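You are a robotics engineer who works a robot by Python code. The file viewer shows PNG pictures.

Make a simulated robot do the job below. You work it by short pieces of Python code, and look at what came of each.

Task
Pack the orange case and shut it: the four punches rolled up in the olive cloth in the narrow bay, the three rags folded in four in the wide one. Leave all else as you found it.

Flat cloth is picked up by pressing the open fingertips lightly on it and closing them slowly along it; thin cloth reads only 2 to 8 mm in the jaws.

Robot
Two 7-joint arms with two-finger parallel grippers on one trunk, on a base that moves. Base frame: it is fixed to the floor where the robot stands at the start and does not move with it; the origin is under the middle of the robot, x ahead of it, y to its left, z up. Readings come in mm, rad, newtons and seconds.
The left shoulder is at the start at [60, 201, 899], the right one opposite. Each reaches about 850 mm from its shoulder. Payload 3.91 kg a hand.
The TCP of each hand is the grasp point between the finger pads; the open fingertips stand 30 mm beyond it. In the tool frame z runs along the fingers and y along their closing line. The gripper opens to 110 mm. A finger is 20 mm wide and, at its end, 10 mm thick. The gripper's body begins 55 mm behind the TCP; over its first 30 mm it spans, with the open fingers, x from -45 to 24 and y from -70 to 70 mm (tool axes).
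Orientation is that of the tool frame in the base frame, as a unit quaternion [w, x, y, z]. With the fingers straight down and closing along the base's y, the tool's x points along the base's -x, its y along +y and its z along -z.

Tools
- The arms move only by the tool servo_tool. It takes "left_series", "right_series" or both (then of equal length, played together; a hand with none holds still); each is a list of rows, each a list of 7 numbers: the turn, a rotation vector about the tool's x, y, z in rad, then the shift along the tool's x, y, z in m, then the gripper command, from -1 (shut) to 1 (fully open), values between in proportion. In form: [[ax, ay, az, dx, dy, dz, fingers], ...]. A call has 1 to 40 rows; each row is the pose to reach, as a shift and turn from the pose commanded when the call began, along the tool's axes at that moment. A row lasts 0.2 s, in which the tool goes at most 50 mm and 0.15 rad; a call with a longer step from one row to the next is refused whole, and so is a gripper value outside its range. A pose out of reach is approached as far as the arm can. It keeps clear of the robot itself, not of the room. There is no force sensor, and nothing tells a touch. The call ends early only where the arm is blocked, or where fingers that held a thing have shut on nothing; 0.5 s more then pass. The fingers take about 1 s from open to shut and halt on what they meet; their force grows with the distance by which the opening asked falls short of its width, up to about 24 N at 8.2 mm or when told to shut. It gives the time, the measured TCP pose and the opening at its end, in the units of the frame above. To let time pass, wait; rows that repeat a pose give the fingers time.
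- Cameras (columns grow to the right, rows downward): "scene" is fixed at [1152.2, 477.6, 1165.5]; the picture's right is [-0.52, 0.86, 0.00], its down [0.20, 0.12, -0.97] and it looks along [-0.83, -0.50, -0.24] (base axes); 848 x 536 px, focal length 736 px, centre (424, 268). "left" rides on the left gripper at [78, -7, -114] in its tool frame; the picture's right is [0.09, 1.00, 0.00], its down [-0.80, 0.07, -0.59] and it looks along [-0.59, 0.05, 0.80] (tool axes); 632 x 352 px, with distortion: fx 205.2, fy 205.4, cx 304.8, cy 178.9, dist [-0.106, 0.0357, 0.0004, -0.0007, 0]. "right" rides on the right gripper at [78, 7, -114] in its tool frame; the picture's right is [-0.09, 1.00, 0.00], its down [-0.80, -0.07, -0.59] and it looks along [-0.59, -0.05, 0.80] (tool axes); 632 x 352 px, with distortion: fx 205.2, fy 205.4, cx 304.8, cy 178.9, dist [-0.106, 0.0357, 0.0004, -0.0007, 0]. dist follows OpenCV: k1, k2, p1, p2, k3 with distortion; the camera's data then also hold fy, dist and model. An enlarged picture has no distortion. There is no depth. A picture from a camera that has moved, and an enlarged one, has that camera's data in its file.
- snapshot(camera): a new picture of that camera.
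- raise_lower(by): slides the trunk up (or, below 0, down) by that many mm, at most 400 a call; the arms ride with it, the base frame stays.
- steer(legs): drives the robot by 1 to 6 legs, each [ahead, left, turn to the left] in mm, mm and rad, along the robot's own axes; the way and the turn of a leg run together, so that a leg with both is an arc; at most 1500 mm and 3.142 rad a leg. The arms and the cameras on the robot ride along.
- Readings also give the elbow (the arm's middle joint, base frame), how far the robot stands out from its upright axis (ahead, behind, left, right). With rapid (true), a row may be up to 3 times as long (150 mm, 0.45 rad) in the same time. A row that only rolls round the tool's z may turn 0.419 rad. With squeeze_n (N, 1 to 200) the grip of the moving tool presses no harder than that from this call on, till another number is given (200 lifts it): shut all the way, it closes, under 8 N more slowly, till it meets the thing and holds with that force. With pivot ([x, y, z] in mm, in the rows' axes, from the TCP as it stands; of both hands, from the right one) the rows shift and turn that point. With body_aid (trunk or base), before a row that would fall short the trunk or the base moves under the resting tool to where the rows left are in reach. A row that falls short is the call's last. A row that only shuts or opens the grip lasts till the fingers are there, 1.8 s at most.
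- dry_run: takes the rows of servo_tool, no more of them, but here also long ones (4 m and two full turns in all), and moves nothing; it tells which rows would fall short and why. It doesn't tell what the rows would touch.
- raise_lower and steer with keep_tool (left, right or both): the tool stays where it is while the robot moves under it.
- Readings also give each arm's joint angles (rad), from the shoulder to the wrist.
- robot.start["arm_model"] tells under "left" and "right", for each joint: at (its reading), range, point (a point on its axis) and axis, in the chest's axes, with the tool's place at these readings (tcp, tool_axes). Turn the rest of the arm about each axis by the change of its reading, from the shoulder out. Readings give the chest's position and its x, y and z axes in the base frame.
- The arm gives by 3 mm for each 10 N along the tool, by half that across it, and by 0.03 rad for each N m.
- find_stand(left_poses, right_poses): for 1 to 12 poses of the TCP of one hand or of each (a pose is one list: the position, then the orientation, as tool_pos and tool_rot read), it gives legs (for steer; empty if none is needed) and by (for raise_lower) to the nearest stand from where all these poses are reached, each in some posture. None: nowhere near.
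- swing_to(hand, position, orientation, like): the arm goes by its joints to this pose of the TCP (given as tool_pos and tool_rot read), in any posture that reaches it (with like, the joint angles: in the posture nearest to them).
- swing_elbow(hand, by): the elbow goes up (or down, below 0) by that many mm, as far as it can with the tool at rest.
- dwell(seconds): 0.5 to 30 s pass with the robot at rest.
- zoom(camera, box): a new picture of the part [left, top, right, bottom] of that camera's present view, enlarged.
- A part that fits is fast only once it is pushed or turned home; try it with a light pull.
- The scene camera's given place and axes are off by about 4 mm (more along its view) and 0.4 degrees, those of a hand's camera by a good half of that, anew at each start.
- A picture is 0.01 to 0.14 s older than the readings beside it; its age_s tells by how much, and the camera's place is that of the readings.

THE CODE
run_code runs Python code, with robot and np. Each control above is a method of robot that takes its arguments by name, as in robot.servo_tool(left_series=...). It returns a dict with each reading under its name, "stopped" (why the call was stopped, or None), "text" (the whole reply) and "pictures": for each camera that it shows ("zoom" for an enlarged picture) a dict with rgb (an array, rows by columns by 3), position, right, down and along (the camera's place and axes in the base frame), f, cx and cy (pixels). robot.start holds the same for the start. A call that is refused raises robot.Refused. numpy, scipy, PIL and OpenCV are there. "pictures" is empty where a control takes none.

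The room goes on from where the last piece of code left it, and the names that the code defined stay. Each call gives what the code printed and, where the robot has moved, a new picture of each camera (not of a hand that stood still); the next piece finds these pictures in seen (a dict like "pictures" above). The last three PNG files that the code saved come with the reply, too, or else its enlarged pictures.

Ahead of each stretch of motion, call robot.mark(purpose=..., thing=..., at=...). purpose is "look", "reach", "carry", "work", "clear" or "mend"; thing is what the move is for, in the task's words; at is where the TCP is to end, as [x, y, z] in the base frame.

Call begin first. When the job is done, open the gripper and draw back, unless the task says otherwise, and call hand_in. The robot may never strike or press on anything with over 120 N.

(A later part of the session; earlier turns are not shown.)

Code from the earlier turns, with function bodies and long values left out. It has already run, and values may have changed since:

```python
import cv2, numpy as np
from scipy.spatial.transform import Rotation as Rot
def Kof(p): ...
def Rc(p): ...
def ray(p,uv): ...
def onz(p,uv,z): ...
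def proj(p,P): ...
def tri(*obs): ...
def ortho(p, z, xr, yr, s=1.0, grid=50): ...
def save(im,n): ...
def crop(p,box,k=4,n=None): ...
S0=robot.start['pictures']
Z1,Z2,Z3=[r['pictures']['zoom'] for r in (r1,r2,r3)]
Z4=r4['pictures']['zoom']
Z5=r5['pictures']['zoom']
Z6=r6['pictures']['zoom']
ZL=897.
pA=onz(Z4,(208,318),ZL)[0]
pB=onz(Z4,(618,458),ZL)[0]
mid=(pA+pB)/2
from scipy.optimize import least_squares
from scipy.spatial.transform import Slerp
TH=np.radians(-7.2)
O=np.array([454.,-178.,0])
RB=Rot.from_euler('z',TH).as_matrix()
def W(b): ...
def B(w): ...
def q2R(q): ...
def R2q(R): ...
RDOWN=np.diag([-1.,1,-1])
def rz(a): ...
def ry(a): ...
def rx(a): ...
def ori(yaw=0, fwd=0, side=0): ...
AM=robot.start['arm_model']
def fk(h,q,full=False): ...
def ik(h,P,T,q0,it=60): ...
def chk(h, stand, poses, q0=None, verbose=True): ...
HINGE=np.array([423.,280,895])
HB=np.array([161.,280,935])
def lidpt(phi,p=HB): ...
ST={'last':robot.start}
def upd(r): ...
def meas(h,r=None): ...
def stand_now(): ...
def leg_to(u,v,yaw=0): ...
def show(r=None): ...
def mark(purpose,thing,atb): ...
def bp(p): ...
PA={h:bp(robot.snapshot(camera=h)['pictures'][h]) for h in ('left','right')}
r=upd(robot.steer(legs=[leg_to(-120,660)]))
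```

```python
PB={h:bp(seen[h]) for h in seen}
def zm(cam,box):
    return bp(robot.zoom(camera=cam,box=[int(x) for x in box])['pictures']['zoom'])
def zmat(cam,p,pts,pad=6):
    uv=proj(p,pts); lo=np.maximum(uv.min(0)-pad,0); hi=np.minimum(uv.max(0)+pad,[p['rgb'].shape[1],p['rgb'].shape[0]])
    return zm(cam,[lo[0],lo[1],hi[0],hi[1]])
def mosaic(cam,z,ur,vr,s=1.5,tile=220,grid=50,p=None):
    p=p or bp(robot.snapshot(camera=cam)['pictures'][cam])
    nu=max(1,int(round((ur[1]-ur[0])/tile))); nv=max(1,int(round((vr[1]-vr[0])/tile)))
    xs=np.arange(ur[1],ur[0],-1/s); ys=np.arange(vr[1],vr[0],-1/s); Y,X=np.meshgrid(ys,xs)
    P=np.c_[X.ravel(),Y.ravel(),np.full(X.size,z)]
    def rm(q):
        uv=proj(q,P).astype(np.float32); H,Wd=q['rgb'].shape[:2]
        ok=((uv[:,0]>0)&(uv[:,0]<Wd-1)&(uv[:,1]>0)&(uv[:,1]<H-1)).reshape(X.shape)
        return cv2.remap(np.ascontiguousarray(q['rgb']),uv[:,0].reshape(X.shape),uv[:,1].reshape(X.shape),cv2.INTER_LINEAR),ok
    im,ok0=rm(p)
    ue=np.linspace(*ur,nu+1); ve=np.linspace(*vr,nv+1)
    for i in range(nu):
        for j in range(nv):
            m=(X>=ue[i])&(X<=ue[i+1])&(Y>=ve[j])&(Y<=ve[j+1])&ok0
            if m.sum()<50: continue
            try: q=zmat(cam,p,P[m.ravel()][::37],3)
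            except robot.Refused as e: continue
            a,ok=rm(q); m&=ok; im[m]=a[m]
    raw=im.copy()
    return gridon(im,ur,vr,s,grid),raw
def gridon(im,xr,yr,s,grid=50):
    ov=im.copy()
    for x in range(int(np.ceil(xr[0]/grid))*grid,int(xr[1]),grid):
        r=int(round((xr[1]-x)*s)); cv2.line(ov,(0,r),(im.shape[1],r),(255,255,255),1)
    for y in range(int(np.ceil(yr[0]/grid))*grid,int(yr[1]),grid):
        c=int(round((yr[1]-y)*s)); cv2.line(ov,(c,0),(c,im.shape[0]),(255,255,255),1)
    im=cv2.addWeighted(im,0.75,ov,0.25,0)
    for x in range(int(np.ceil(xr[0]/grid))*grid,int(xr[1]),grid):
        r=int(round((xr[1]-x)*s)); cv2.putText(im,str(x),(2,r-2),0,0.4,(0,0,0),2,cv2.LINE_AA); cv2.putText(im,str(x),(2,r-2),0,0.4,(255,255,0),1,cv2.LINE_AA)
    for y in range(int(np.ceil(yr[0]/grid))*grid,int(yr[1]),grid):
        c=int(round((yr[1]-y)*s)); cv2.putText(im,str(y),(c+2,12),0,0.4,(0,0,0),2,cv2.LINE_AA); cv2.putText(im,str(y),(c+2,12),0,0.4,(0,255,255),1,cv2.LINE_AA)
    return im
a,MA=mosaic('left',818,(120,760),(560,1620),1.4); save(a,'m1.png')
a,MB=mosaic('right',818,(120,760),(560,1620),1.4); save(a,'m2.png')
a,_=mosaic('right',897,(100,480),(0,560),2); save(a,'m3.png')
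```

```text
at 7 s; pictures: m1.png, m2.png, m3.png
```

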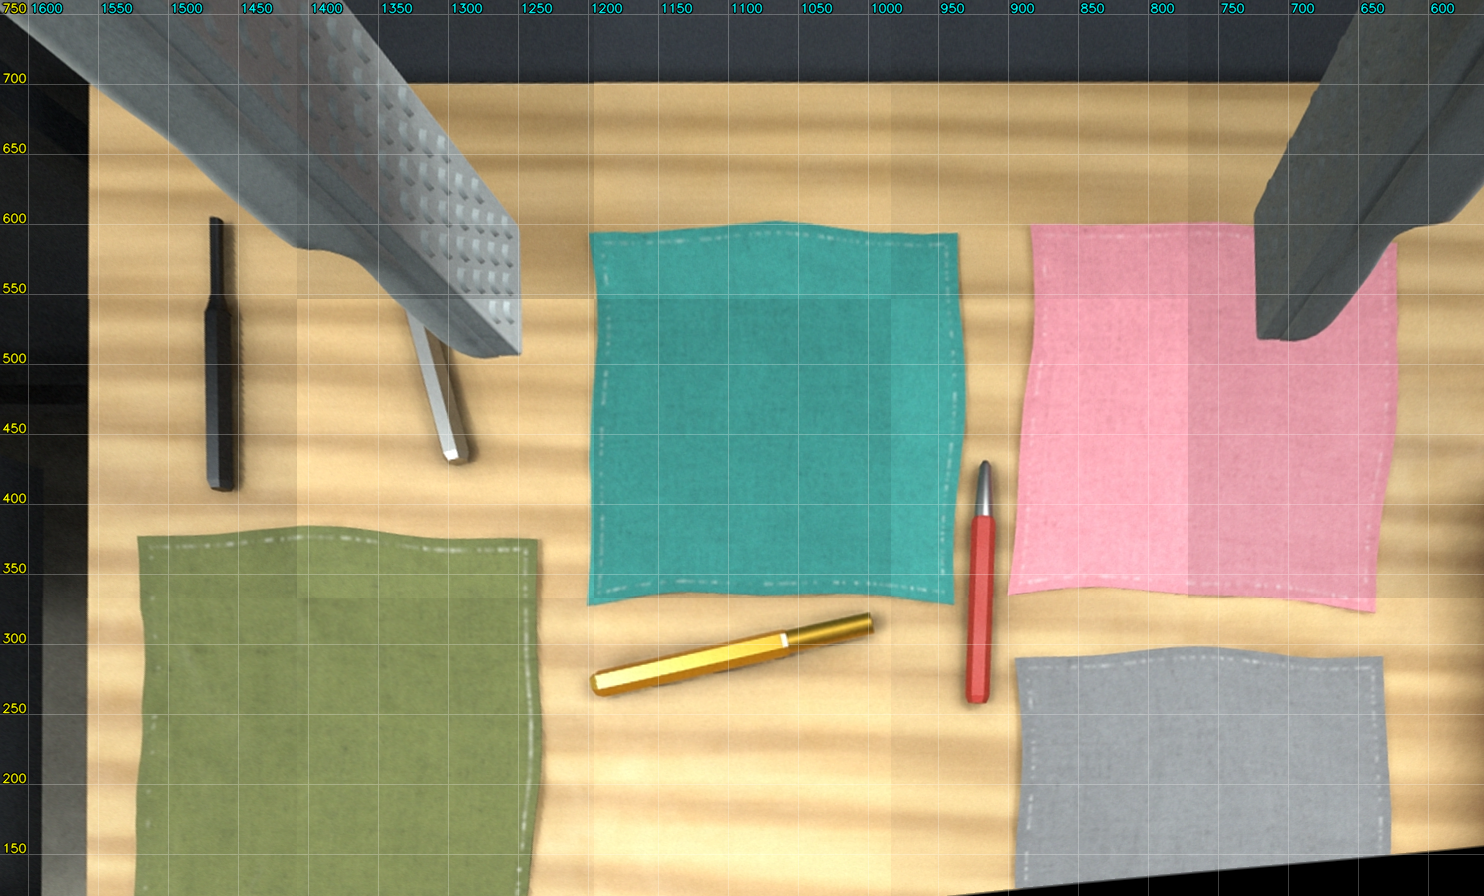

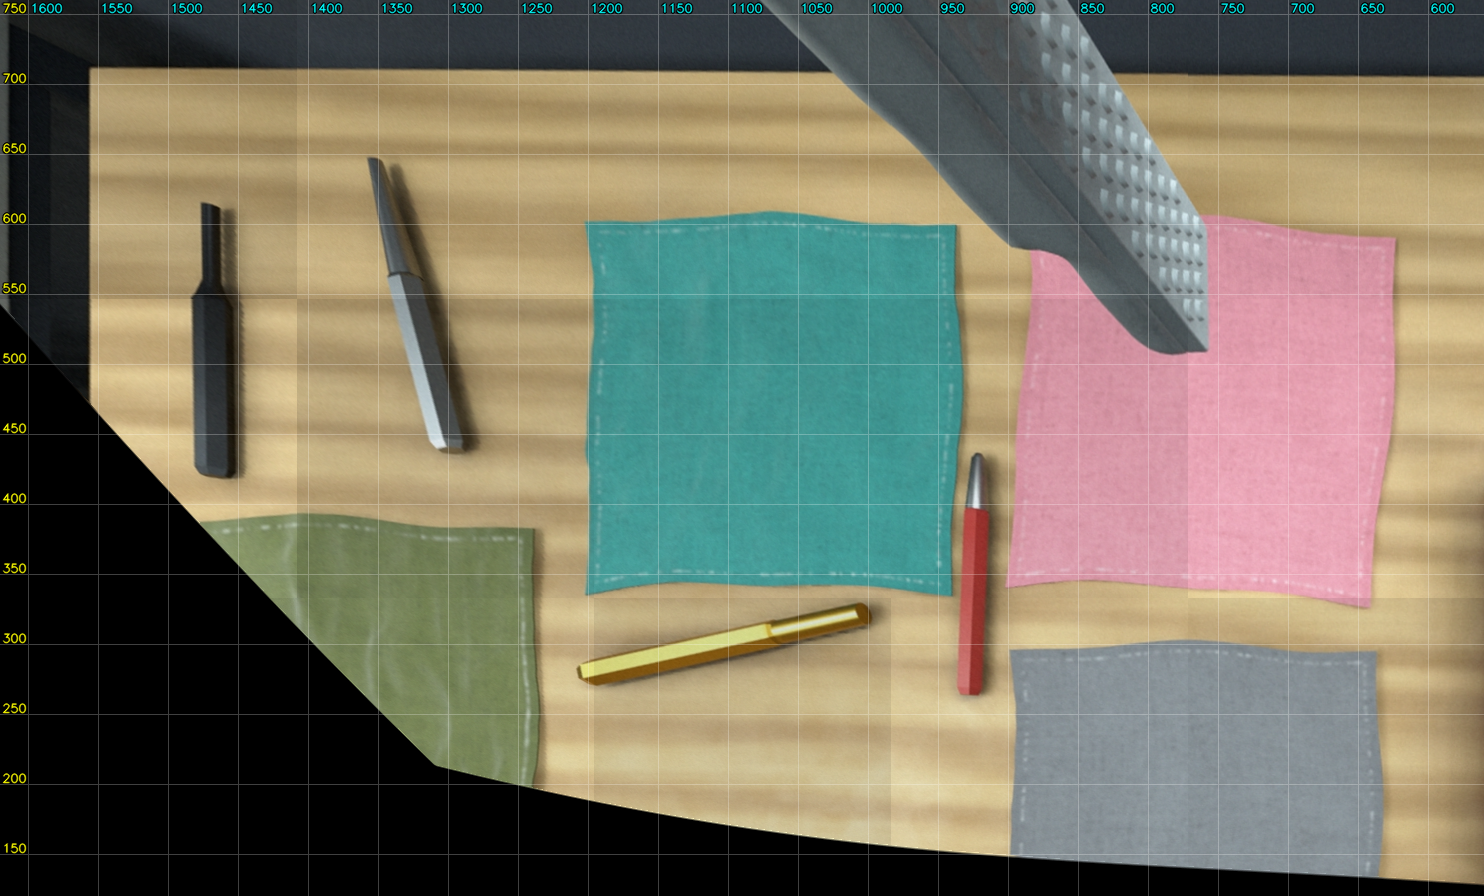

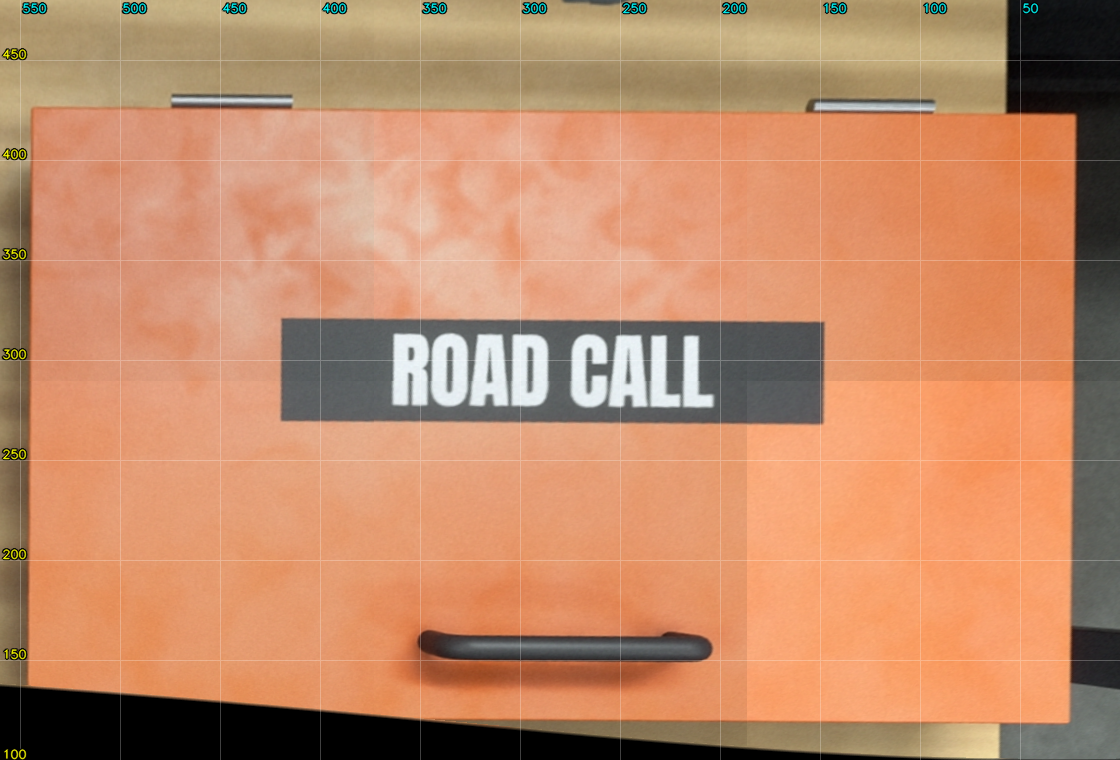

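```python
from scipy.interpolate import PchipInterpolator
CMD={}
def sync(hs=('left','right'),keepg=True):
    for h in hs:
        p,T=meas(h); g=CMD[h][2] if (h in CMD and keepg) else ST['last'][h+'_gripper_width']
        CMD[h]=(p,T,g)
sync()
def ang(A,B_): return np.linalg.norm(Rot.from_matrix(A.T@B_).as_rotvec())
def plan(keys,v=42,w=0.135,ease=1.0,start=None):
    # keys: {hand:[(P,R,g),...]} same length; None = as before; v scalar or per segment (mm/row)
    hs=list(keys); K={}
    for h in hs:
        L=[(start or CMD)[h]]
        for k in keys[h]:
            k=tuple(k)+(None,)*(3-len(k))
            L.append(tuple(L[-1][i] if k[i] is None else (np.array(k[i],float) if i<2 else float(k[i])) for i in range(3)))
        K[h]=L
    n=len(K[hs[0]])-1; vs=np.broadcast_to(v,(n,)).astype(float)
    d=[max(max(np.linalg.norm(K[h][i+1][0]-K[h][i][0]),ang(K[h][i][1],K[h][i+1][1])*250,1e-2) for h in hs) for i in range(n)]
    s=np.r_[0,np.cumsum(d)]; ss=np.linspace(0,s[-1],1200); F={}
    for h in hs:
        F[h]=(PchipInterpolator(s,np.array([k[0] for k in K[h]])),Slerp(s,Rot.from_matrix(np.array([k[1] for k in K[h]]))),[k[2] for k in K[h]])
    seg=np.clip(np.searchsorted(s,(ss[1:]+ss[:-1])/2)-1,0,n-1); c=np.full(len(ss)-1,1e-6)
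    for h in hs:
        P=F[h][0](ss); R=F[h][1](np.clip(ss,0,s[-1]))
        c=np.maximum(c,np.linalg.norm(np.diff(P,axis=0),axis=1)/vs[seg]); c=np.maximum(c,(R[:-1].inv()*R[1:]).magnitude()/w)
    t=np.r_[0,np.cumsum(c)]; T=t[-1]; e=min(ease*2,T); N=max(1,int(np.ceil(T+e-1e-6)))
    tt=np.linspace(0,T+e,N+1)[1:]
    if e>1e-6: x=np.where(tt<e,tt**2/(2*e),np.where(tt>T,T-(T+e-tt)**2/(2*e),tt-e/2))
    else: x=tt
    sk=np.clip(np.interp(x,t,ss),0,s[-1]); sk[-1]=s[-1]
    return {h:[(F[h][0](a),F[h][1](a).as_matrix(),float(np.interp(a,s,F[h][2]))) for a in sk] for h in hs}
def rows_of(h,poses,c=None):
    P0,R0,_=c or CMD[h]
    return [[float(x) for x in np.r_[Rot.from_matrix(R0.T@R).as_rotvec(),R0.T@(P-P0)/1000,np.clip(g/55-1,-1,1)]] for P,R,g in poses]
def dry(pl):
    n=len(next(iter(pl.values()))); idx=np.unique(np.linspace(0,n-1,min(n,40)).round().astype(int))
    return robot.dry_run(**{h+'_series':rows_of(h,[pl[h][i] for i in idx]) for h in pl})['text']
LOG=[]
def play(pl,quiet=False,**kw):
    n=len(next(iter(pl.values()))); m=int(np.ceil(n/40)); step=int(np.ceil(n/m))
    for i in range(0,n,step):
        r=upd(robot.servo_tool(**{h+'_series':rows_of(h,pl[h][i:i+step]) for h in pl},**kw))
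        for h in pl: CMD[h]=pl[h][i:i+step][-1]
        LOG.append(r['text'])
        if r['stopped']:
            print('STOPPED',r['text']); sync(tuple(pl)); raise RuntimeError('stopped: %s'%r['stopped'])
    if not quiet:
        for h in pl:
            p,T=meas(h); print('t %.1f'%r['clock'],h,'rows',n,'at',p,'err',p-CMD[h][0],'rot %.3f'%ang(T,CMD[h][1]),'w',r[h+'_gripper_width'])
    return r
def go(left=None,right=None,v=42,w=0.135,ease=1.0,check=True,**kw):
    keys={h:k for h,k in (('left',left),('right',right)) if k is not None}
    pl=plan(keys,v,w,ease)
    if check:
        t=dry(pl)
        if 'every row is in reach' not in t: print(t); raise RuntimeError('reach')
    return play(pl,**kw)
def grip(left=None,right=None,n=1,**kw):
    pl={}
    for h,g in (('left',left),('right',right)):
        if g is not None:
            P,R,g0=CMD[h]; pl[h]=[(P,R,g0+(g-g0)*(i+1)/n) for i in range(n)]
    return play(pl,**kw)
def qnow(h): return ST['last'][h+'_joint angles']
HINGE=np.array([427.,285,895]); HB=np.array([160.,305,935])
def lidpose(f,fend=100):
    R=ori(90,8-10*f/fend,-15)
    return lidpt(f,HB)-8*R[:,2],R
chk('right',stand_now(),[lidpose(f) for f in (0,20,40,60,80,90,95,100,105)],qnow('right'))
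P0,R0=lidpose(0)
pl=plan({'right':[(P0-90*R0[:,2],R0,50),(P0,R0,50)]+[lidpose(f) for f in range(10,101,10)]})
print(dry(pl))
```

```text
[159. 307. 943.] err 0.0 0.000 margin 0.23 0.19 0.29 -0.35 2.42 -1.55 0.36 -0.63 elbow [  26.  347. 1433.]
[ 189.  307. 1032.] err 0.0 0.000 margin 0.40 0.13 0.05 -0.20 2.26 -0.87 0.72 -1.26 elbow [ -52.  355. 1451.]
[ 248.  307. 1105.] err 0.0 0.000 margin 0.70 0.06 0.08 -0.12 1.95 -0.69 1.03 -1.41 elbow [ -41.  356. 1450.]
[ 328.  307. 1154.] err 0.0 0.000 margin 0.75 0.01 0.27 -0.12 1.56 -0.61 1.26 -1.50 elbow [  22.  362. 1440.]
[ 420.  307. 1173.] err 0.0 0.000 margin 0.56 -0.04 0.56 -0.19 1.09 -0.51 1.44 -1.62 elbow [ 111.  385. 1406.]
[ 467.  307. 1170.] err 0.0 0.000 margin 0.46 -0.05 0.75 -0.28 0.79 -0.42 1.55 -1.70 elbow [ 162.  402. 1370.]
[ 490.  307. 1165.] err 0.0 0.000 margin 0.39 -0.04 0.87 -0.34 0.60 -0.35 1.62 -1.75 elbow [ 189.  412. 1343.]
[ 513.  307. 1159.] err 0.0 0.000 margin 0.28 0.00 1.02 -0.38 0.34 -0.29 1.73 -1.80 elbow [ 218.  416. 1301.]
[ 535.  307. 1150.] err 82.5 0.256 margin 0.02 0.11 1.28 -0.38 0.05 -0.27 1.99 -1.87 elbow [ 253.  413. 1213.]
every row is in reach
at 7 s; pictures: scene
```

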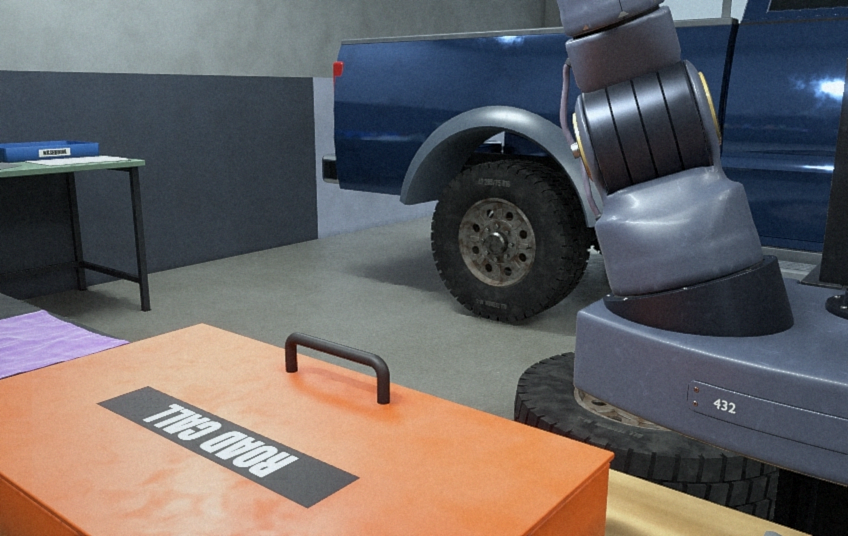

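```python
_dry=dry
mark('reach','handle of the orange case',P0)
go(right=[(P0-90*R0[:,2],R0,50),(P0,R0,50)],v=[45,25])
show()
```

```text
t 12.0 right rows 18 at [158.2 306.8 943.5] err [-0.7 -0.2  0.8] rot 0.004 w 51.1
t 12.0 stopped None stand [-132.6  673.1 1133.9    1.1]
  left [ 276.8  944.9 1373. ] z [-0.0, -0.0, -1.0] y [-0.02, 1.0, -0.0] w 110.0 q [-0.23, 0.223, 0.044, 0.99, -0.382, 1.998, 0.126]
  right [158.2 306.8 943.5] z [0.14, -0.25, -0.96] y [-0.99, -0.04, -0.13] w 51.1 q [0.106, 0.286, -0.442, 2.421, -1.515, 0.326, -0.663]
at 12 s; pictures: scene, right
```

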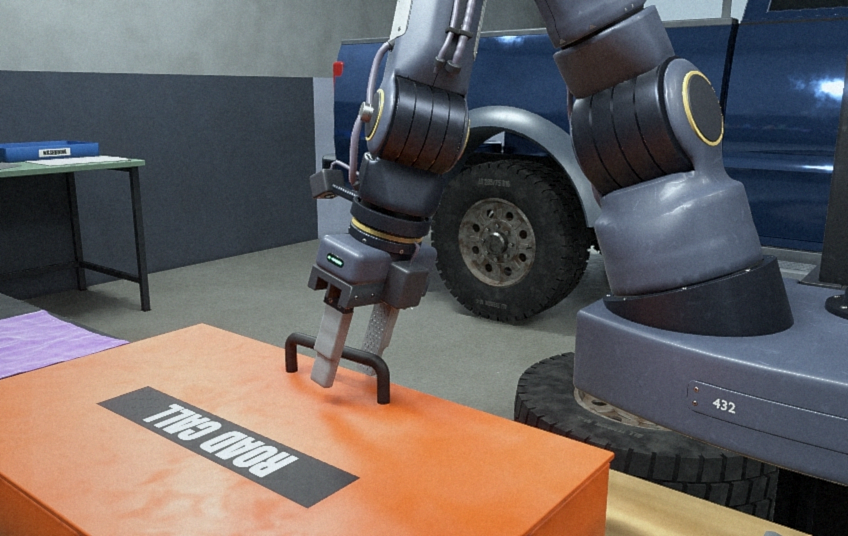

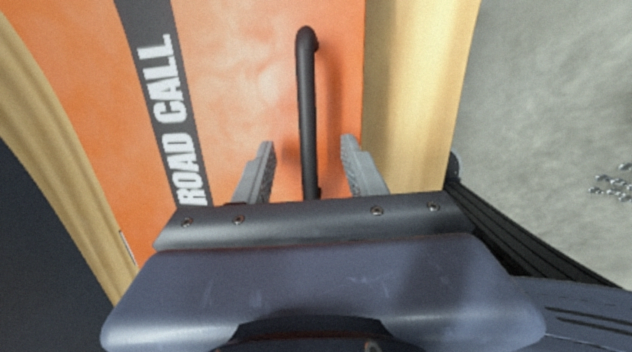

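```python
mark('work','lid of the orange case',lidpose(95)[0])
grip(right=0)
go(right=[lidpose(f) for f in (2,5,10,15,20,25,30)],v=[8,12,20,25,30,30,30])
```

```text
t 13.2 right rows 1 at [157.7 306.9 943. ] err [-1.2 -0.2  0.3] rot 0.014 w 12.4
t 15.6 right rows 9 at [ 210.9  306.7 1071.2] err [-4.1 -0.4  0.4] rot 0.015 w 12.0
at 16 s; pictures: scene, right
```

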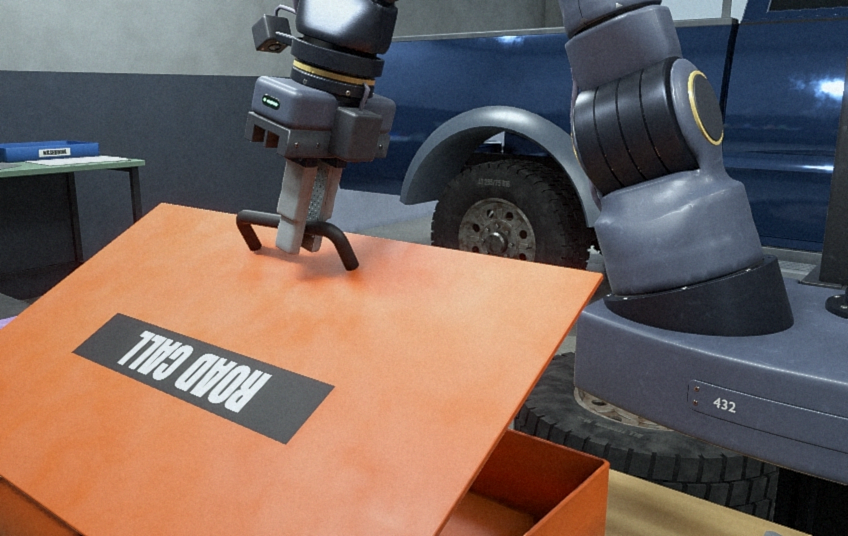

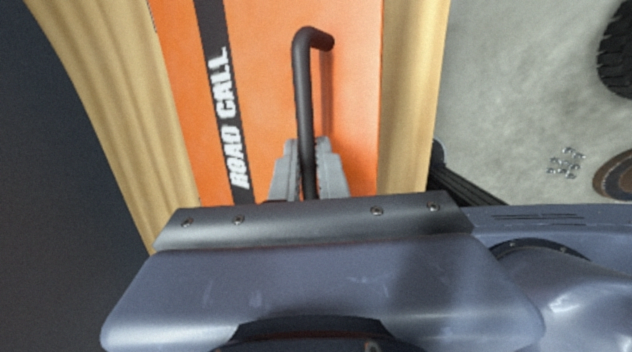

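```python
Sc=bp(S0['scene'])
c0=[(202,323),(613,455),(97,403),(148,386),(359,478),(308,507),(291.5,370),(383.5,401)]
c1=[(161,203),(603,274.5),(72,352),(118,313),(335,386),(287,444),(255,248),(352,267)]
X0=onz(Sc,c0,897)
def res(x):
    H=np.array([x[0],0,x[1]]); X=(X0-H)@ry(x[2]).T+H
    return (proj(Sc,X)-c1).ravel()
s=least_squares(res,[427,895,30]); print(s.x,np.round(s.fun,1))
p,T=meas('right'); print('bar',p+8*T[:,2])
H=np.array([s.x[0],0,s.x[1]]); print(H+ry(s.x[2])@(np.array([159,305,935])-H))
```

```text
[423.7 894.2  29.5] [-0.2 -0.4 -2.   2.8  1.3 -0.3  0.2 -0.1 -0.6  1.5 -0.  -1.   0.4 -1.8  0.  -1.9]
bar [ 211.5  304.6 1063.5]
[ 213.4  305.  1060.1]
at 16 s; pictures: none, as the robot has not moved
```

```python
HB=np.array([158.5,305,935]); HINGE=np.array([426.,285,894.5])
go(right=[lidpose(f) for f in (40,50,60,70,80,90,96)],v=[35,35,35,35,35,30,18])
show()
```

```text
t 18.4 right rows 12 at [ 493.5  305.7 1167.8] err [-1.  -1.4  3.8] rot 0.009 w 11.9
t 18.4 stopped None stand [-132.6  673.1 1133.9    1.1]
  left [ 277.1  944.7 1373.1] z [-0.0, -0.0, -1.0] y [-0.02, 1.0, -0.0] w 110.0 q [-0.23, 0.22, 0.044, 0.993, -0.382, 1.998, 0.126]
  right [ 493.5  305.7 1167.8] z [-0.03, -0.26, -0.96] y [-1.0, 0.01, 0.02] w 11.9 q [0.023, 0.866, -0.141, 0.572, -0.511, 1.653, -1.707]
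at 18 s; pictures: scene, right
```

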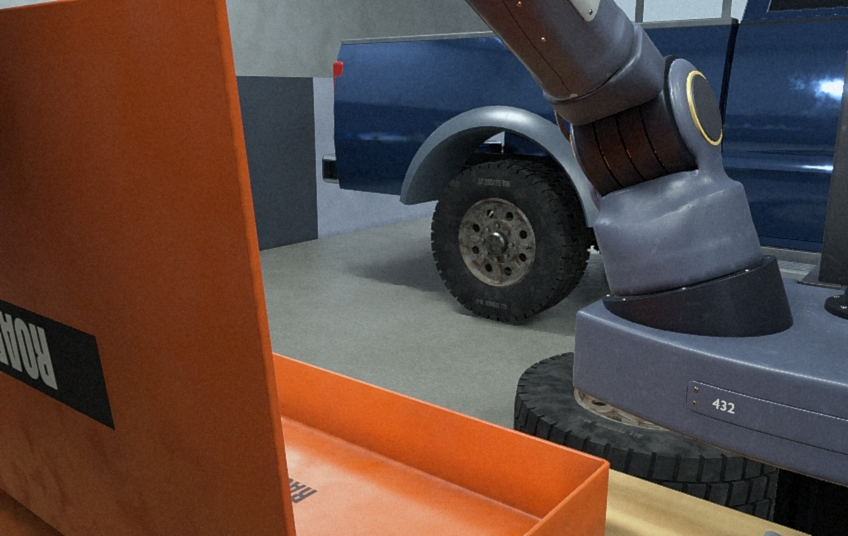

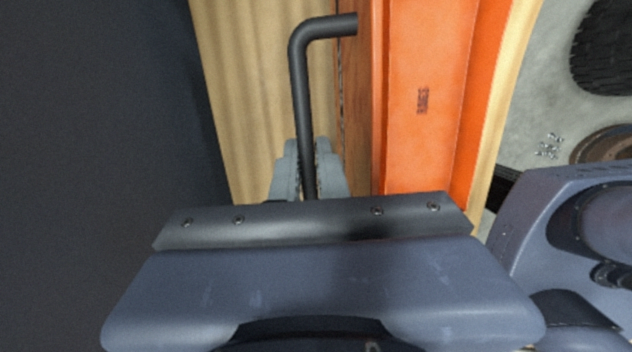

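```python
def lp2(f,fw,sd,back=8):
    R=ori(90,fw,sd); return lidpt(f,HB)-back*R[:,2],R
chk('right',stand_now(),[lp2(96,-2,-15),lp2(100,0,-20),lp2(103,0,-24),lp2(105,0,-25),lp2(105,3,-25,40),lp2(103,3,-25,40),lp2(103,10,-25,80),lp2(100,3,-25,40),lp2(100,8,-25,80)],qnow('right'))
PC=bp(seen['right']); z=zm('right',[300,0,520,200])
v=ray(bp(seen['scene']),(575,388))[0]; o=Sc['position']
for vv in (430,450,470): print(o+v*(vv-o[1])/v[1])
```

```text
[ 495.  307. 1164.] err 0.0 0.000 margin 0.35 -0.00 0.89 -0.25 0.55 -0.41 1.65 -1.74 elbow [ 194.  406. 1334.]
[ 512.  308. 1158.] err 0.0 0.000 margin 0.41 -0.05 0.95 -0.36 0.51 -0.40 1.60 -1.74 elbow [ 205.  423. 1325.]
[ 526.  308. 1153.] err 0.0 0.000 margin 0.39 -0.06 1.02 -0.44 0.42 -0.39 1.62 -1.75 elbow [ 219.  435. 1306.]
[ 534.  308. 1150.] err 0.0 0.000 margin 0.28 -0.05 1.09 -0.48 0.32 -0.35 1.65 -1.76 elbow [ 229.  439. 1288.]
[ 532.  322. 1179.] err 0.0 0.000 margin 0.35 -0.11 1.02 -0.52 0.38 -0.33 1.62 -1.76 elbow [ 217.  448. 1312.]
[ 524.  322. 1182.] err 0.0 0.000 margin 0.43 -0.15 0.97 -0.55 0.48 -0.32 1.58 -1.75 elbow [ 206.  451. 1327.]
[ 512.  338. 1217.] err 0.0 0.000 margin 0.58 -0.27 0.82 -0.57 0.71 -0.35 1.43 -1.71 elbow [ 167.  459. 1374.]
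[ 510.  322. 1187.] err 0.0 0.000 margin 0.48 -0.19 0.91 -0.59 0.60 -0.31 1.53 -1.74 elbow [ 192.  454. 1347.]
[ 501.  338. 1223.] err 0.0 0.000 margin 0.54 -0.29 0.81 -0.61 0.71 -0.33 1.47 -1.72 elbow [ 164.  462. 1377.]
[-26.2 430.  872. ]
[ 15.1 450.  891. ]
[ 56.5 470.  910.1]
at 18 s; pictures: 066_zoom.png
```

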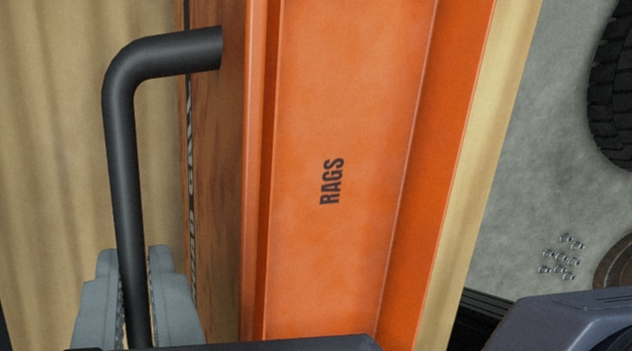

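```python
P,R=lp2(97.5,-1.5,-17)
go(right=[(P,R,30)],v=5)
z=zm('right',[240,0,440,200])
```

```text
t 19.4 right rows 3 at [ 500.6  307.4 1163.3] err [-0.7  0.   1.2] rot 0.002 w 29.9
at 19 s; pictures: scene, right, 069_zoom.png
```

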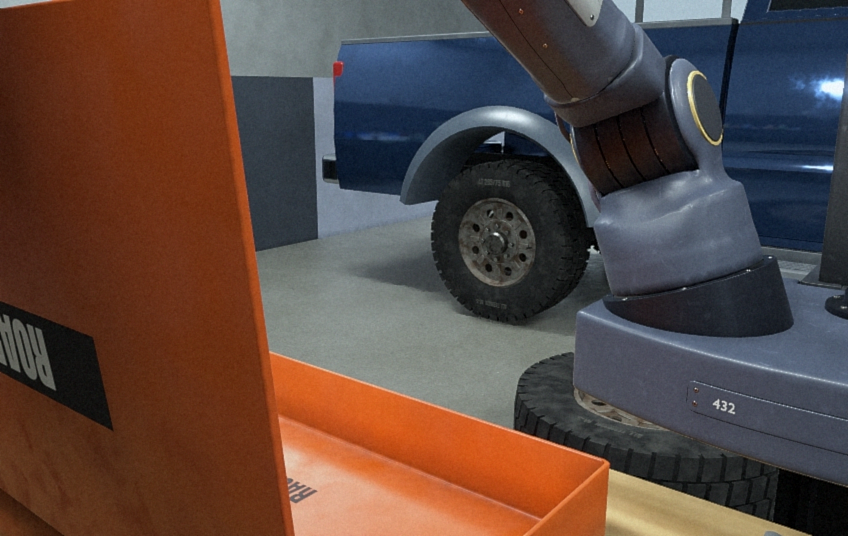

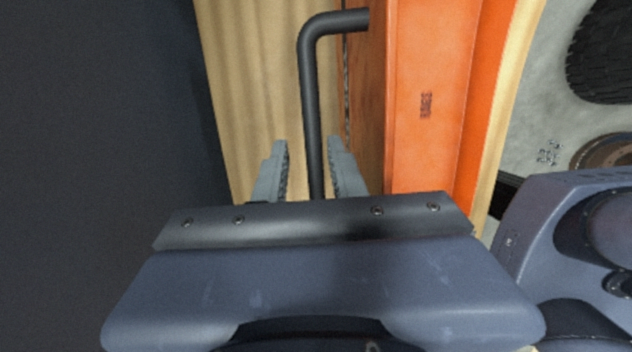

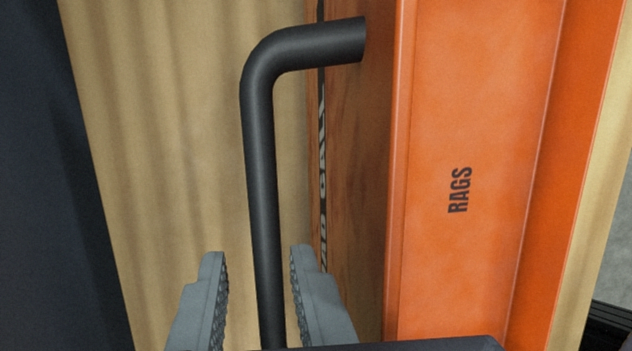

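```python
for f,sd in ((100,-21),(102,-24),(104,-26)):
    P,R=lp2(f,0,sd)
    go(right=[(P,R,20)],v=8,ease=0.5)
    e=meas('right')[0]-P
    if e[0]<-3.5: break
z=zm('right',[240,0,440,200]); show()
```

```text
t 20.2 right rows 3 at [ 511.4  307.5 1159.4] err [-0.9 -0.3  1. ] rot 0.003 w 19.9
t 21.3 right rows 3 at [ 520.3  307.3 1157.8] err [-0.9 -0.9  2.8] rot 0.011 w 19.8
t 22.2 right rows 3 at [ 526.8  307.1 1156.3] err [-3.3 -1.4  4.9] rot 0.021 w 20.6
t 22.2 stopped None stand [-132.7  673.1 1133.9    1.1]
  left [ 275.9  945.  1373.3] z [-0.0, -0.0, -1.0] y [-0.02, 1.0, -0.0] w 110.0 q [-0.23, 0.222, 0.044, 0.991, -0.382, 1.998, 0.126]
  right [ 526.8  307.1 1156.3] z [-0.01, -0.42, -0.91] y [-1.0, 0.0, 0.01] w 20.6 q [-0.016, 1.031, -0.204, 0.372, -0.611, 1.665, -1.723]
at 22 s; pictures: scene, right, 077_zoom.png
```

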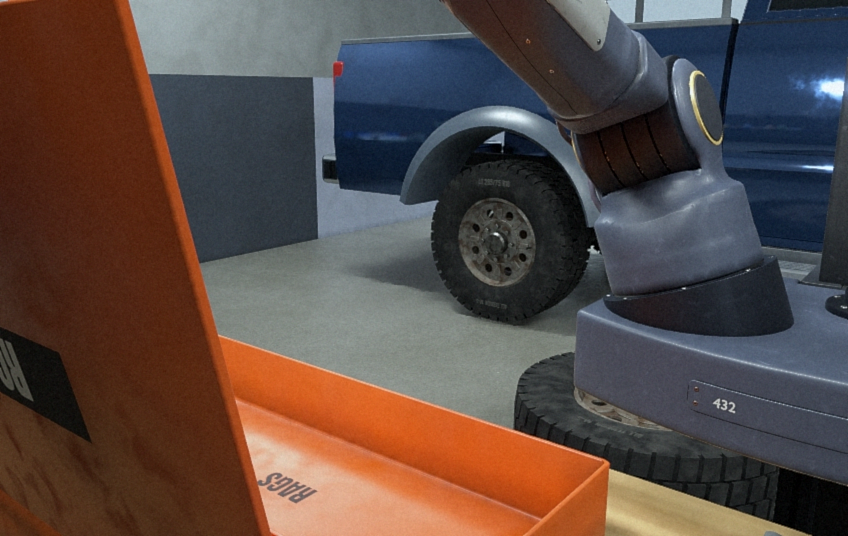

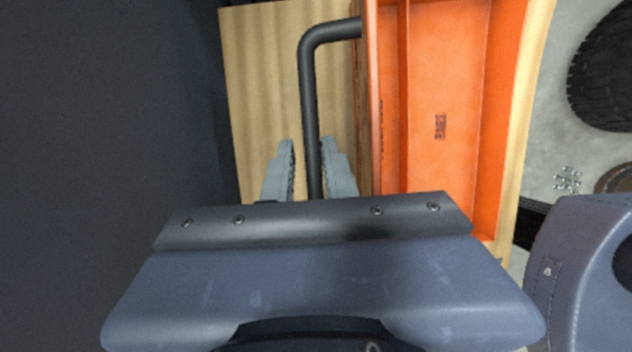

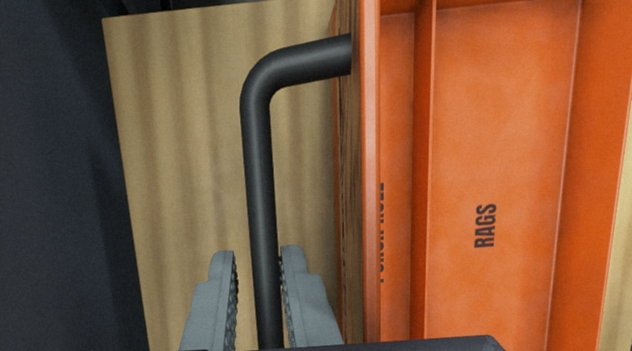

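```python
Pn,Rn,_=CMD['right']
k=[(np.array([524.,322,1184]),ori(90,2,-25),24),(np.array([515.,348,1240]),ori(90,7,-25),30),(np.array([455.,400,1265]),ori(90,10,-22),36),(np.array([330.,500,1230]),ori(90,5,-20),40)]
mark('clear','lid of the orange case',k[-1][0])
go(right=k,v=[15,25,40,42]); show()
PD=bp(seen['right']) if False else bp(robot.snapshot(camera='right')['pictures']['right'])
z=zmat('right',PD,[(u,v,zz) for u in (110,440) for v in (20,550) for zz in (818,897)]); ZC=z
```

```text
t 25.4 right rows 13 at [ 328.6  500.3 1230.7] err [-1.4  0.3  0.7] rot 0.004 w 40.0
t 25.4 stopped None stand [-132.6  673.1 1133.9    1.1]
  left [ 277.2  945.5 1372.9] z [-0.0, -0.0, -1.0] y [-0.02, 1.0, -0.0] w 110.0 q [-0.23, 0.223, 0.044, 0.991, -0.382, 1.998, 0.126]
  right [ 328.6  500.3 1230.7] z [0.09, -0.34, -0.94] y [-1.0, -0.03, -0.09] w 40.0 q [-0.552, 0.361, -0.143, 1.454, -0.62, 1.559, -1.091]
at 25 s; pictures: scene, right, 082_zoom.png
```

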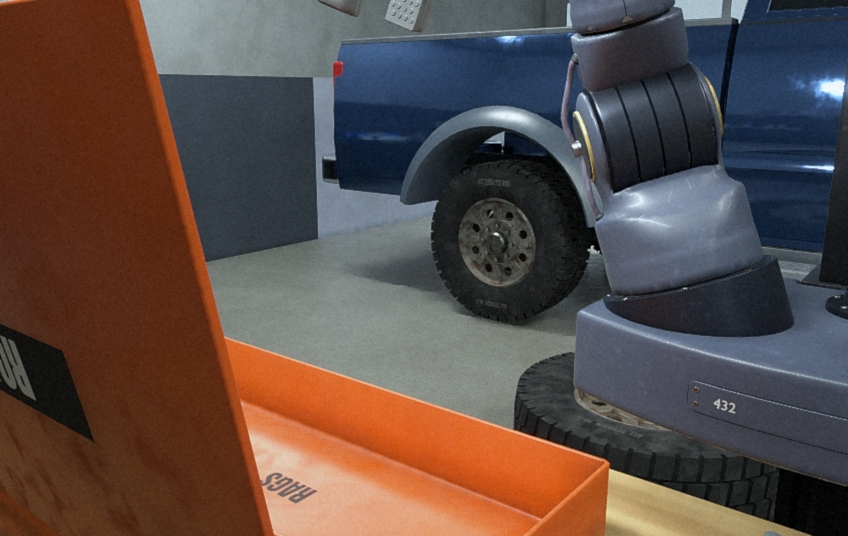

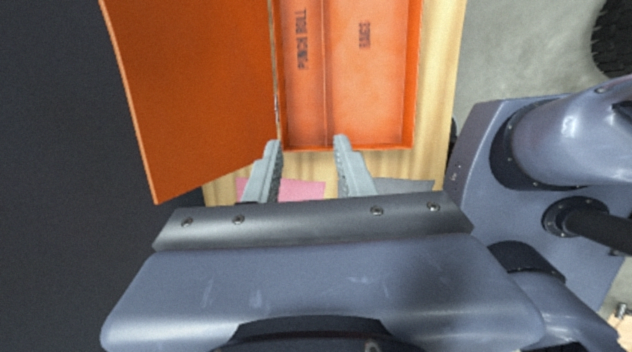

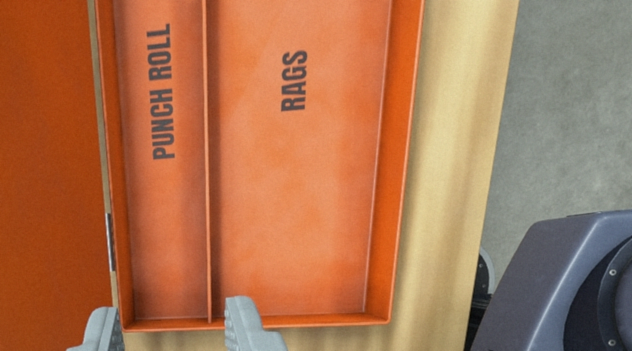

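```python
print('rim',onz(ZC,[(124,332),(390,323),(421,5),(97,5)],893))
print('floor',onz(ZC,[(134,318),(365,312),(392,5),(117,5)],822))
for zz in (850,860,870,880,893): print('divider',zz,onz(ZC,[(210,320),(204,5)],zz).ravel())
Zb=bp(Z1)
print('lid top corner',onz(PD,(157,203),1192), onz(PD,(157,203),1180))
print(tri((PD,(157,203)),(Sc,(137,0))))
save(ortho(ZC,822,(80,460),(150,600),2),'c.png')
```

```text
rim [[419.5 542.  893. ]
 [124.5 542.2 893. ]
 [126.  259.6 893. ]
 [419.2 227.6 893. ]]
floor [[420.7 535.2 822. ]
 [127.3 538.9 822. ]
 [126.4 225.4 822. ]
 [413.2 194.1 822. ]]
divider 850 [319.4 537.7 850.  318.2 218.  850. ]
divider 860 [319.3 536.3 860.  318.1 222.8 860. ]
divider 870 [319.1 534.9 870.  317.9 227.6 870. ]
divider 880 [318.9 533.5 880.  317.8 232.4 880. ]
divider 893 [318.7 531.7 893.  317.6 238.7 893. ]
lid top corner [[ 492.9  541.5 1192. ]] [[ 505.7  546.8 1180. ]]
(array([ 492.3,  542.5, 1190.1]), [2.0, 2.0])
at 25 s; pictures: c.png
```

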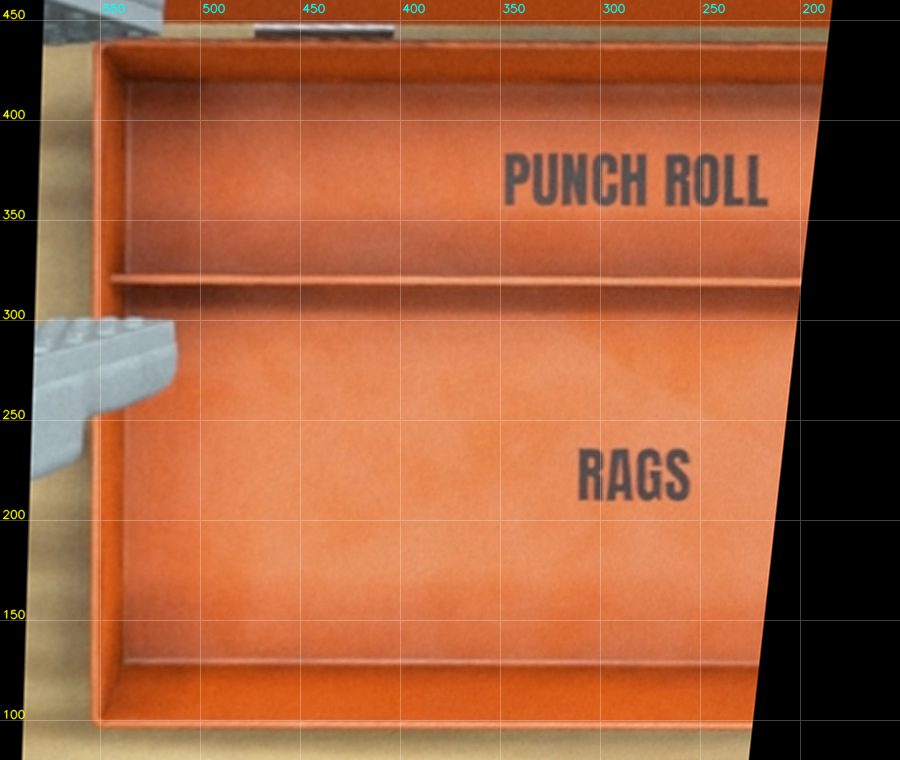

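```python
ZT=818.
for st in [(-340,765,1134),(-340,765,1080)]:
  for h,v,yaw in (('right',648,90),('left',878,-90)):
    print(st,h)
    chk(h,st,[((285,v,1000),ori(yaw)),((285,v,848),ori(yaw)),((165,v,975),ori(yaw,20)),((40,v,848),ori(yaw,35)),((10,v,900),ori(yaw,35))],qnow(h))
a,_=ortho(bp(S0['left']),ZT,(0,400),(560,1000),2),0
save(np.hstack([ortho(PA['left'],ZT,(0,400),(560,1000),1.5),ortho(bp(Z1),ZT,(0,400),(560,1000),1.5)]),'g.png')
```

```text
(-340, 765, 1134) right
[ 285  648 1000] err 0.0 0.000 margin 0.79 -0.22 1.05 -0.08 0.96 -0.29 1.21 -1.28 elbow [   5.  565. 1314.]
[285 648 848] err 0.0 0.000 margin 0.76 -0.13 1.30 -0.08 0.95 -0.33 0.96 -1.27 elbow [  42.  572. 1233.]
[165 648 975] err 0.0 0.000 margin 0.79 -0.51 0.72 -0.35 1.87 -0.53 0.37 -0.89 elbow [ -87.  577. 1411.]
[ 40 648 848] err 0.0 0.000 margin 0.30 -0.97 1.38 -0.72 2.35 -0.05 -0.73 -0.77 elbow [ -93.  797. 1289.]
[ 10 648 900] err 0.0 0.000 margin 0.15 -1.06 1.16 -0.73 2.51 -0.01 -0.66 -0.87 elbow [-130.  771. 1354.]
(-340, 765, 1134) left
[ 285  878 1000] err 0.0 0.000 margin 0.75 -0.12 1.06 0.15 0.95 -0.50 1.25 -1.18 elbow [  11.  990. 1303.]
[285 878 848] err 0.0 0.000 margin 0.75 -0.05 1.31 0.09 0.95 -0.53 0.99 -1.17 elbow [  44.  980. 1224.]
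[165 878 975] err 0.0 0.000 margin 0.79 -0.38 0.70 -0.17 1.86 -0.78 0.43 -0.68 elbow [ -80.  980. 1405.]
[ 40 878 848] err 0.0 0.000 margin 0.30 -1.04 1.44 -0.77 2.35 -0.12 -0.72 -0.62 elbow [-113.  710. 1276.]
[ 10 878 900] err 0.0 0.000 margin 0.15 -1.12 1.20 -0.77 2.50 -0.08 -0.65 -0.76 elbow [-144.  741. 1346.]
(-340, 765, 1080) right
[ 285  648 1000] err 0.0 0.000 margin 0.67 -0.26 1.00 -0.10 0.89 -0.26 1.33 -1.30 elbow [  -7.  568. 1278.]
[285 648 848] err 0.0 0.000 margin 0.86 -0.17 1.20 -0.11 0.98 -0.29 1.03 -1.28 elbow [  29.  572. 1214.]
[165 648 975] err 0.0 0.000 margin 0.82 -0.52 0.59 -0.31 1.84 -0.50 0.53 -0.94 elbow [-118.  555. 1376.]
[ 40 648 848] err 0.0 0.000 margin 0.23 -1.12 1.24 -0.88 2.42 -0.28 -0.61 -0.59 elbow [-143.  796. 1283.]
[ 10 648 900] err 0.0 0.000 margin 0.11 -1.27 0.99 -0.95 2.54 -0.26 -0.45 -0.70 elbow [-198.  752. 1348.]
(-340, 765, 1080) left
[ 285  878 1000] err 0.0 0.000 margin 0.64 -0.16 1.00 0.14 0.89 -0.47 1.37 -1.21 elbow [  -1.  986. 1268.]
[285 878 848] err 0.0 0.000 margin 0.86 -0.09 1.20 0.08 0.98 -0.49 1.06 -1.18 elbow [  33.  981. 1205.]
[165 878 975] err 0.0 0.000 margin 0.82 -0.36 0.58 -0.08 1.83 -0.71 0.59 -0.78 elbow [-109. 1003. 1369.]
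[ 40 878 848] err 0.0 0.000 margin 0.23 -1.19 1.31 -0.94 2.42 -0.38 -0.63 -0.42 elbow [-161.  711. 1266.]
[ 10 878 900] err 0.0 0.000 margin 0.12 -1.32 1.04 -1.00 2.54 -0.37 -0.46 -0.54 elbow [-210.  760. 1338.]
at 25 s; pictures: g.png
```

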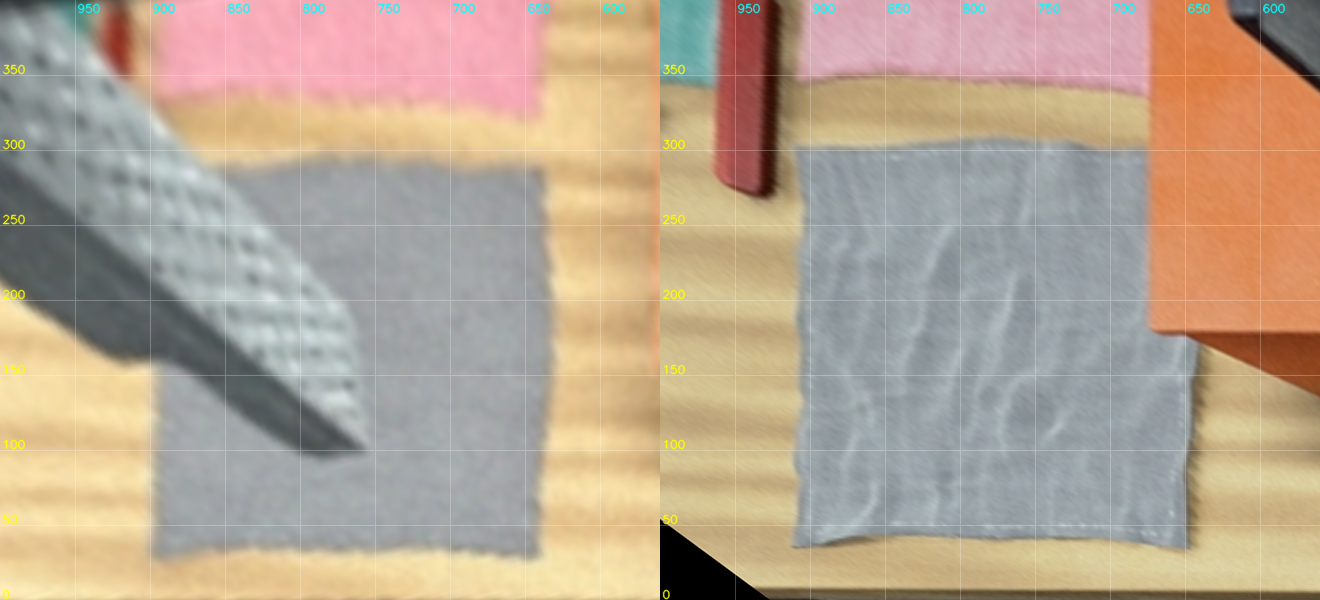

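```python
mark('reach','grey rag',(282,765,848))
r=upd(robot.steer(legs=[leg_to(-350,765)])); sync(); show()
go(left=[((230,885,1130),ori(-70),50),((280,878,960),ori(-90),36)],right=[((230,640,1100),ori(90,0,-5),38),((280,652,960),ori(90),36)]); show()
```

```text
t 27.6 stopped None stand [-349.6  764.8 1133.9   -0.1]
  left [  66.3 1027.7 1373.1] z [-0.0, -0.0, -1.0] y [0.0, 1.0, -0.0] w 110.0 q [-0.23, 0.222, 0.044, 0.991, -0.382, 1.998, 0.126]
  right [ 108.3  581.1 1231.1] z [0.08, -0.34, -0.94] y [-1.0, -0.01, -0.09] w 40.0 q [-0.552, 0.361, -0.143, 1.452, -0.62, 1.559, -1.093]
t 31.9 left rows 16 at [279.5 877.5 961.1] err [-0.5 -0.5  1.1] rot 0.003 w 36.0
t 31.9 right rows 16 at [280.4 652.1 960. ] err [ 0.4  0.1 -0. ] rot 0.003 w 37.0
t 31.9 stopped None stand [-349.6  764.8 1133.8   -0.1]
  left [279.5 877.5 961.1] z [-0.0, -0.0, -1.0] y [1.0, -0.0, -0.0] w 36.0 q [-0.061, 1.108, 0.227, 0.979, -0.593, 1.196, -1.136]
  right [280.4 652.1 960. ] z [0.0, -0.0, -1.0] y [-1.0, 0.0, -0.0] w 37.0 q [-0.185, 1.11, -0.038, 0.965, -0.346, 1.147, -1.251]
at 32 s; pictures: scene, right, left
```

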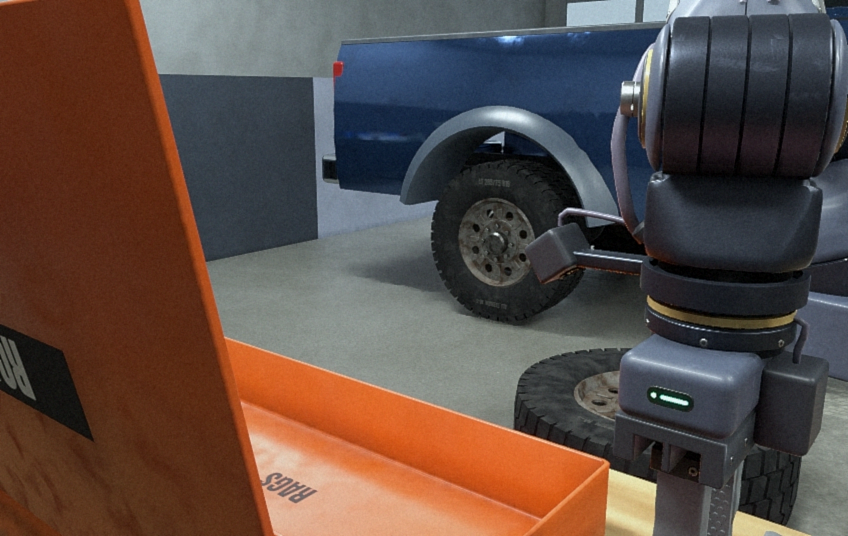

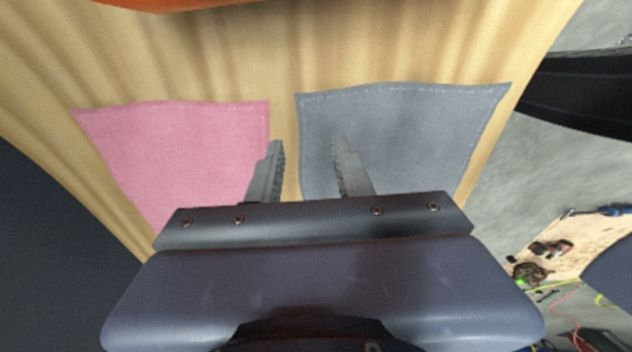

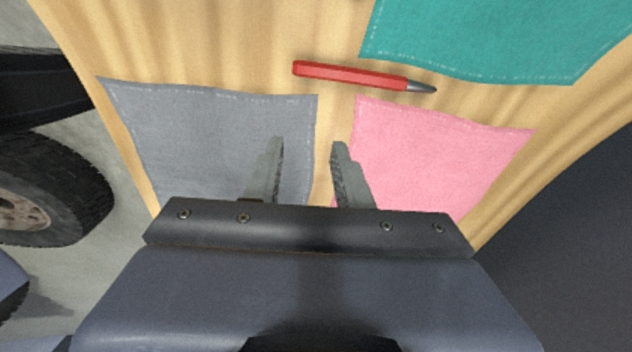

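```python
PE={h:bp(seen[h]) for h in ('left','right')}; TE={h:meas(h) for h in ('left','right')}
a,_=mosaic('left',818,(0,640),(780,1020),2,tile=160,p=PE['left']); save(a,'m1.png')
a,_=mosaic('right',818,(0,640),(520,760),2,tile=160,p=PE['right']); save(a,'m2.png')
```

```text
at 32 s; pictures: m1.png, m2.png
```

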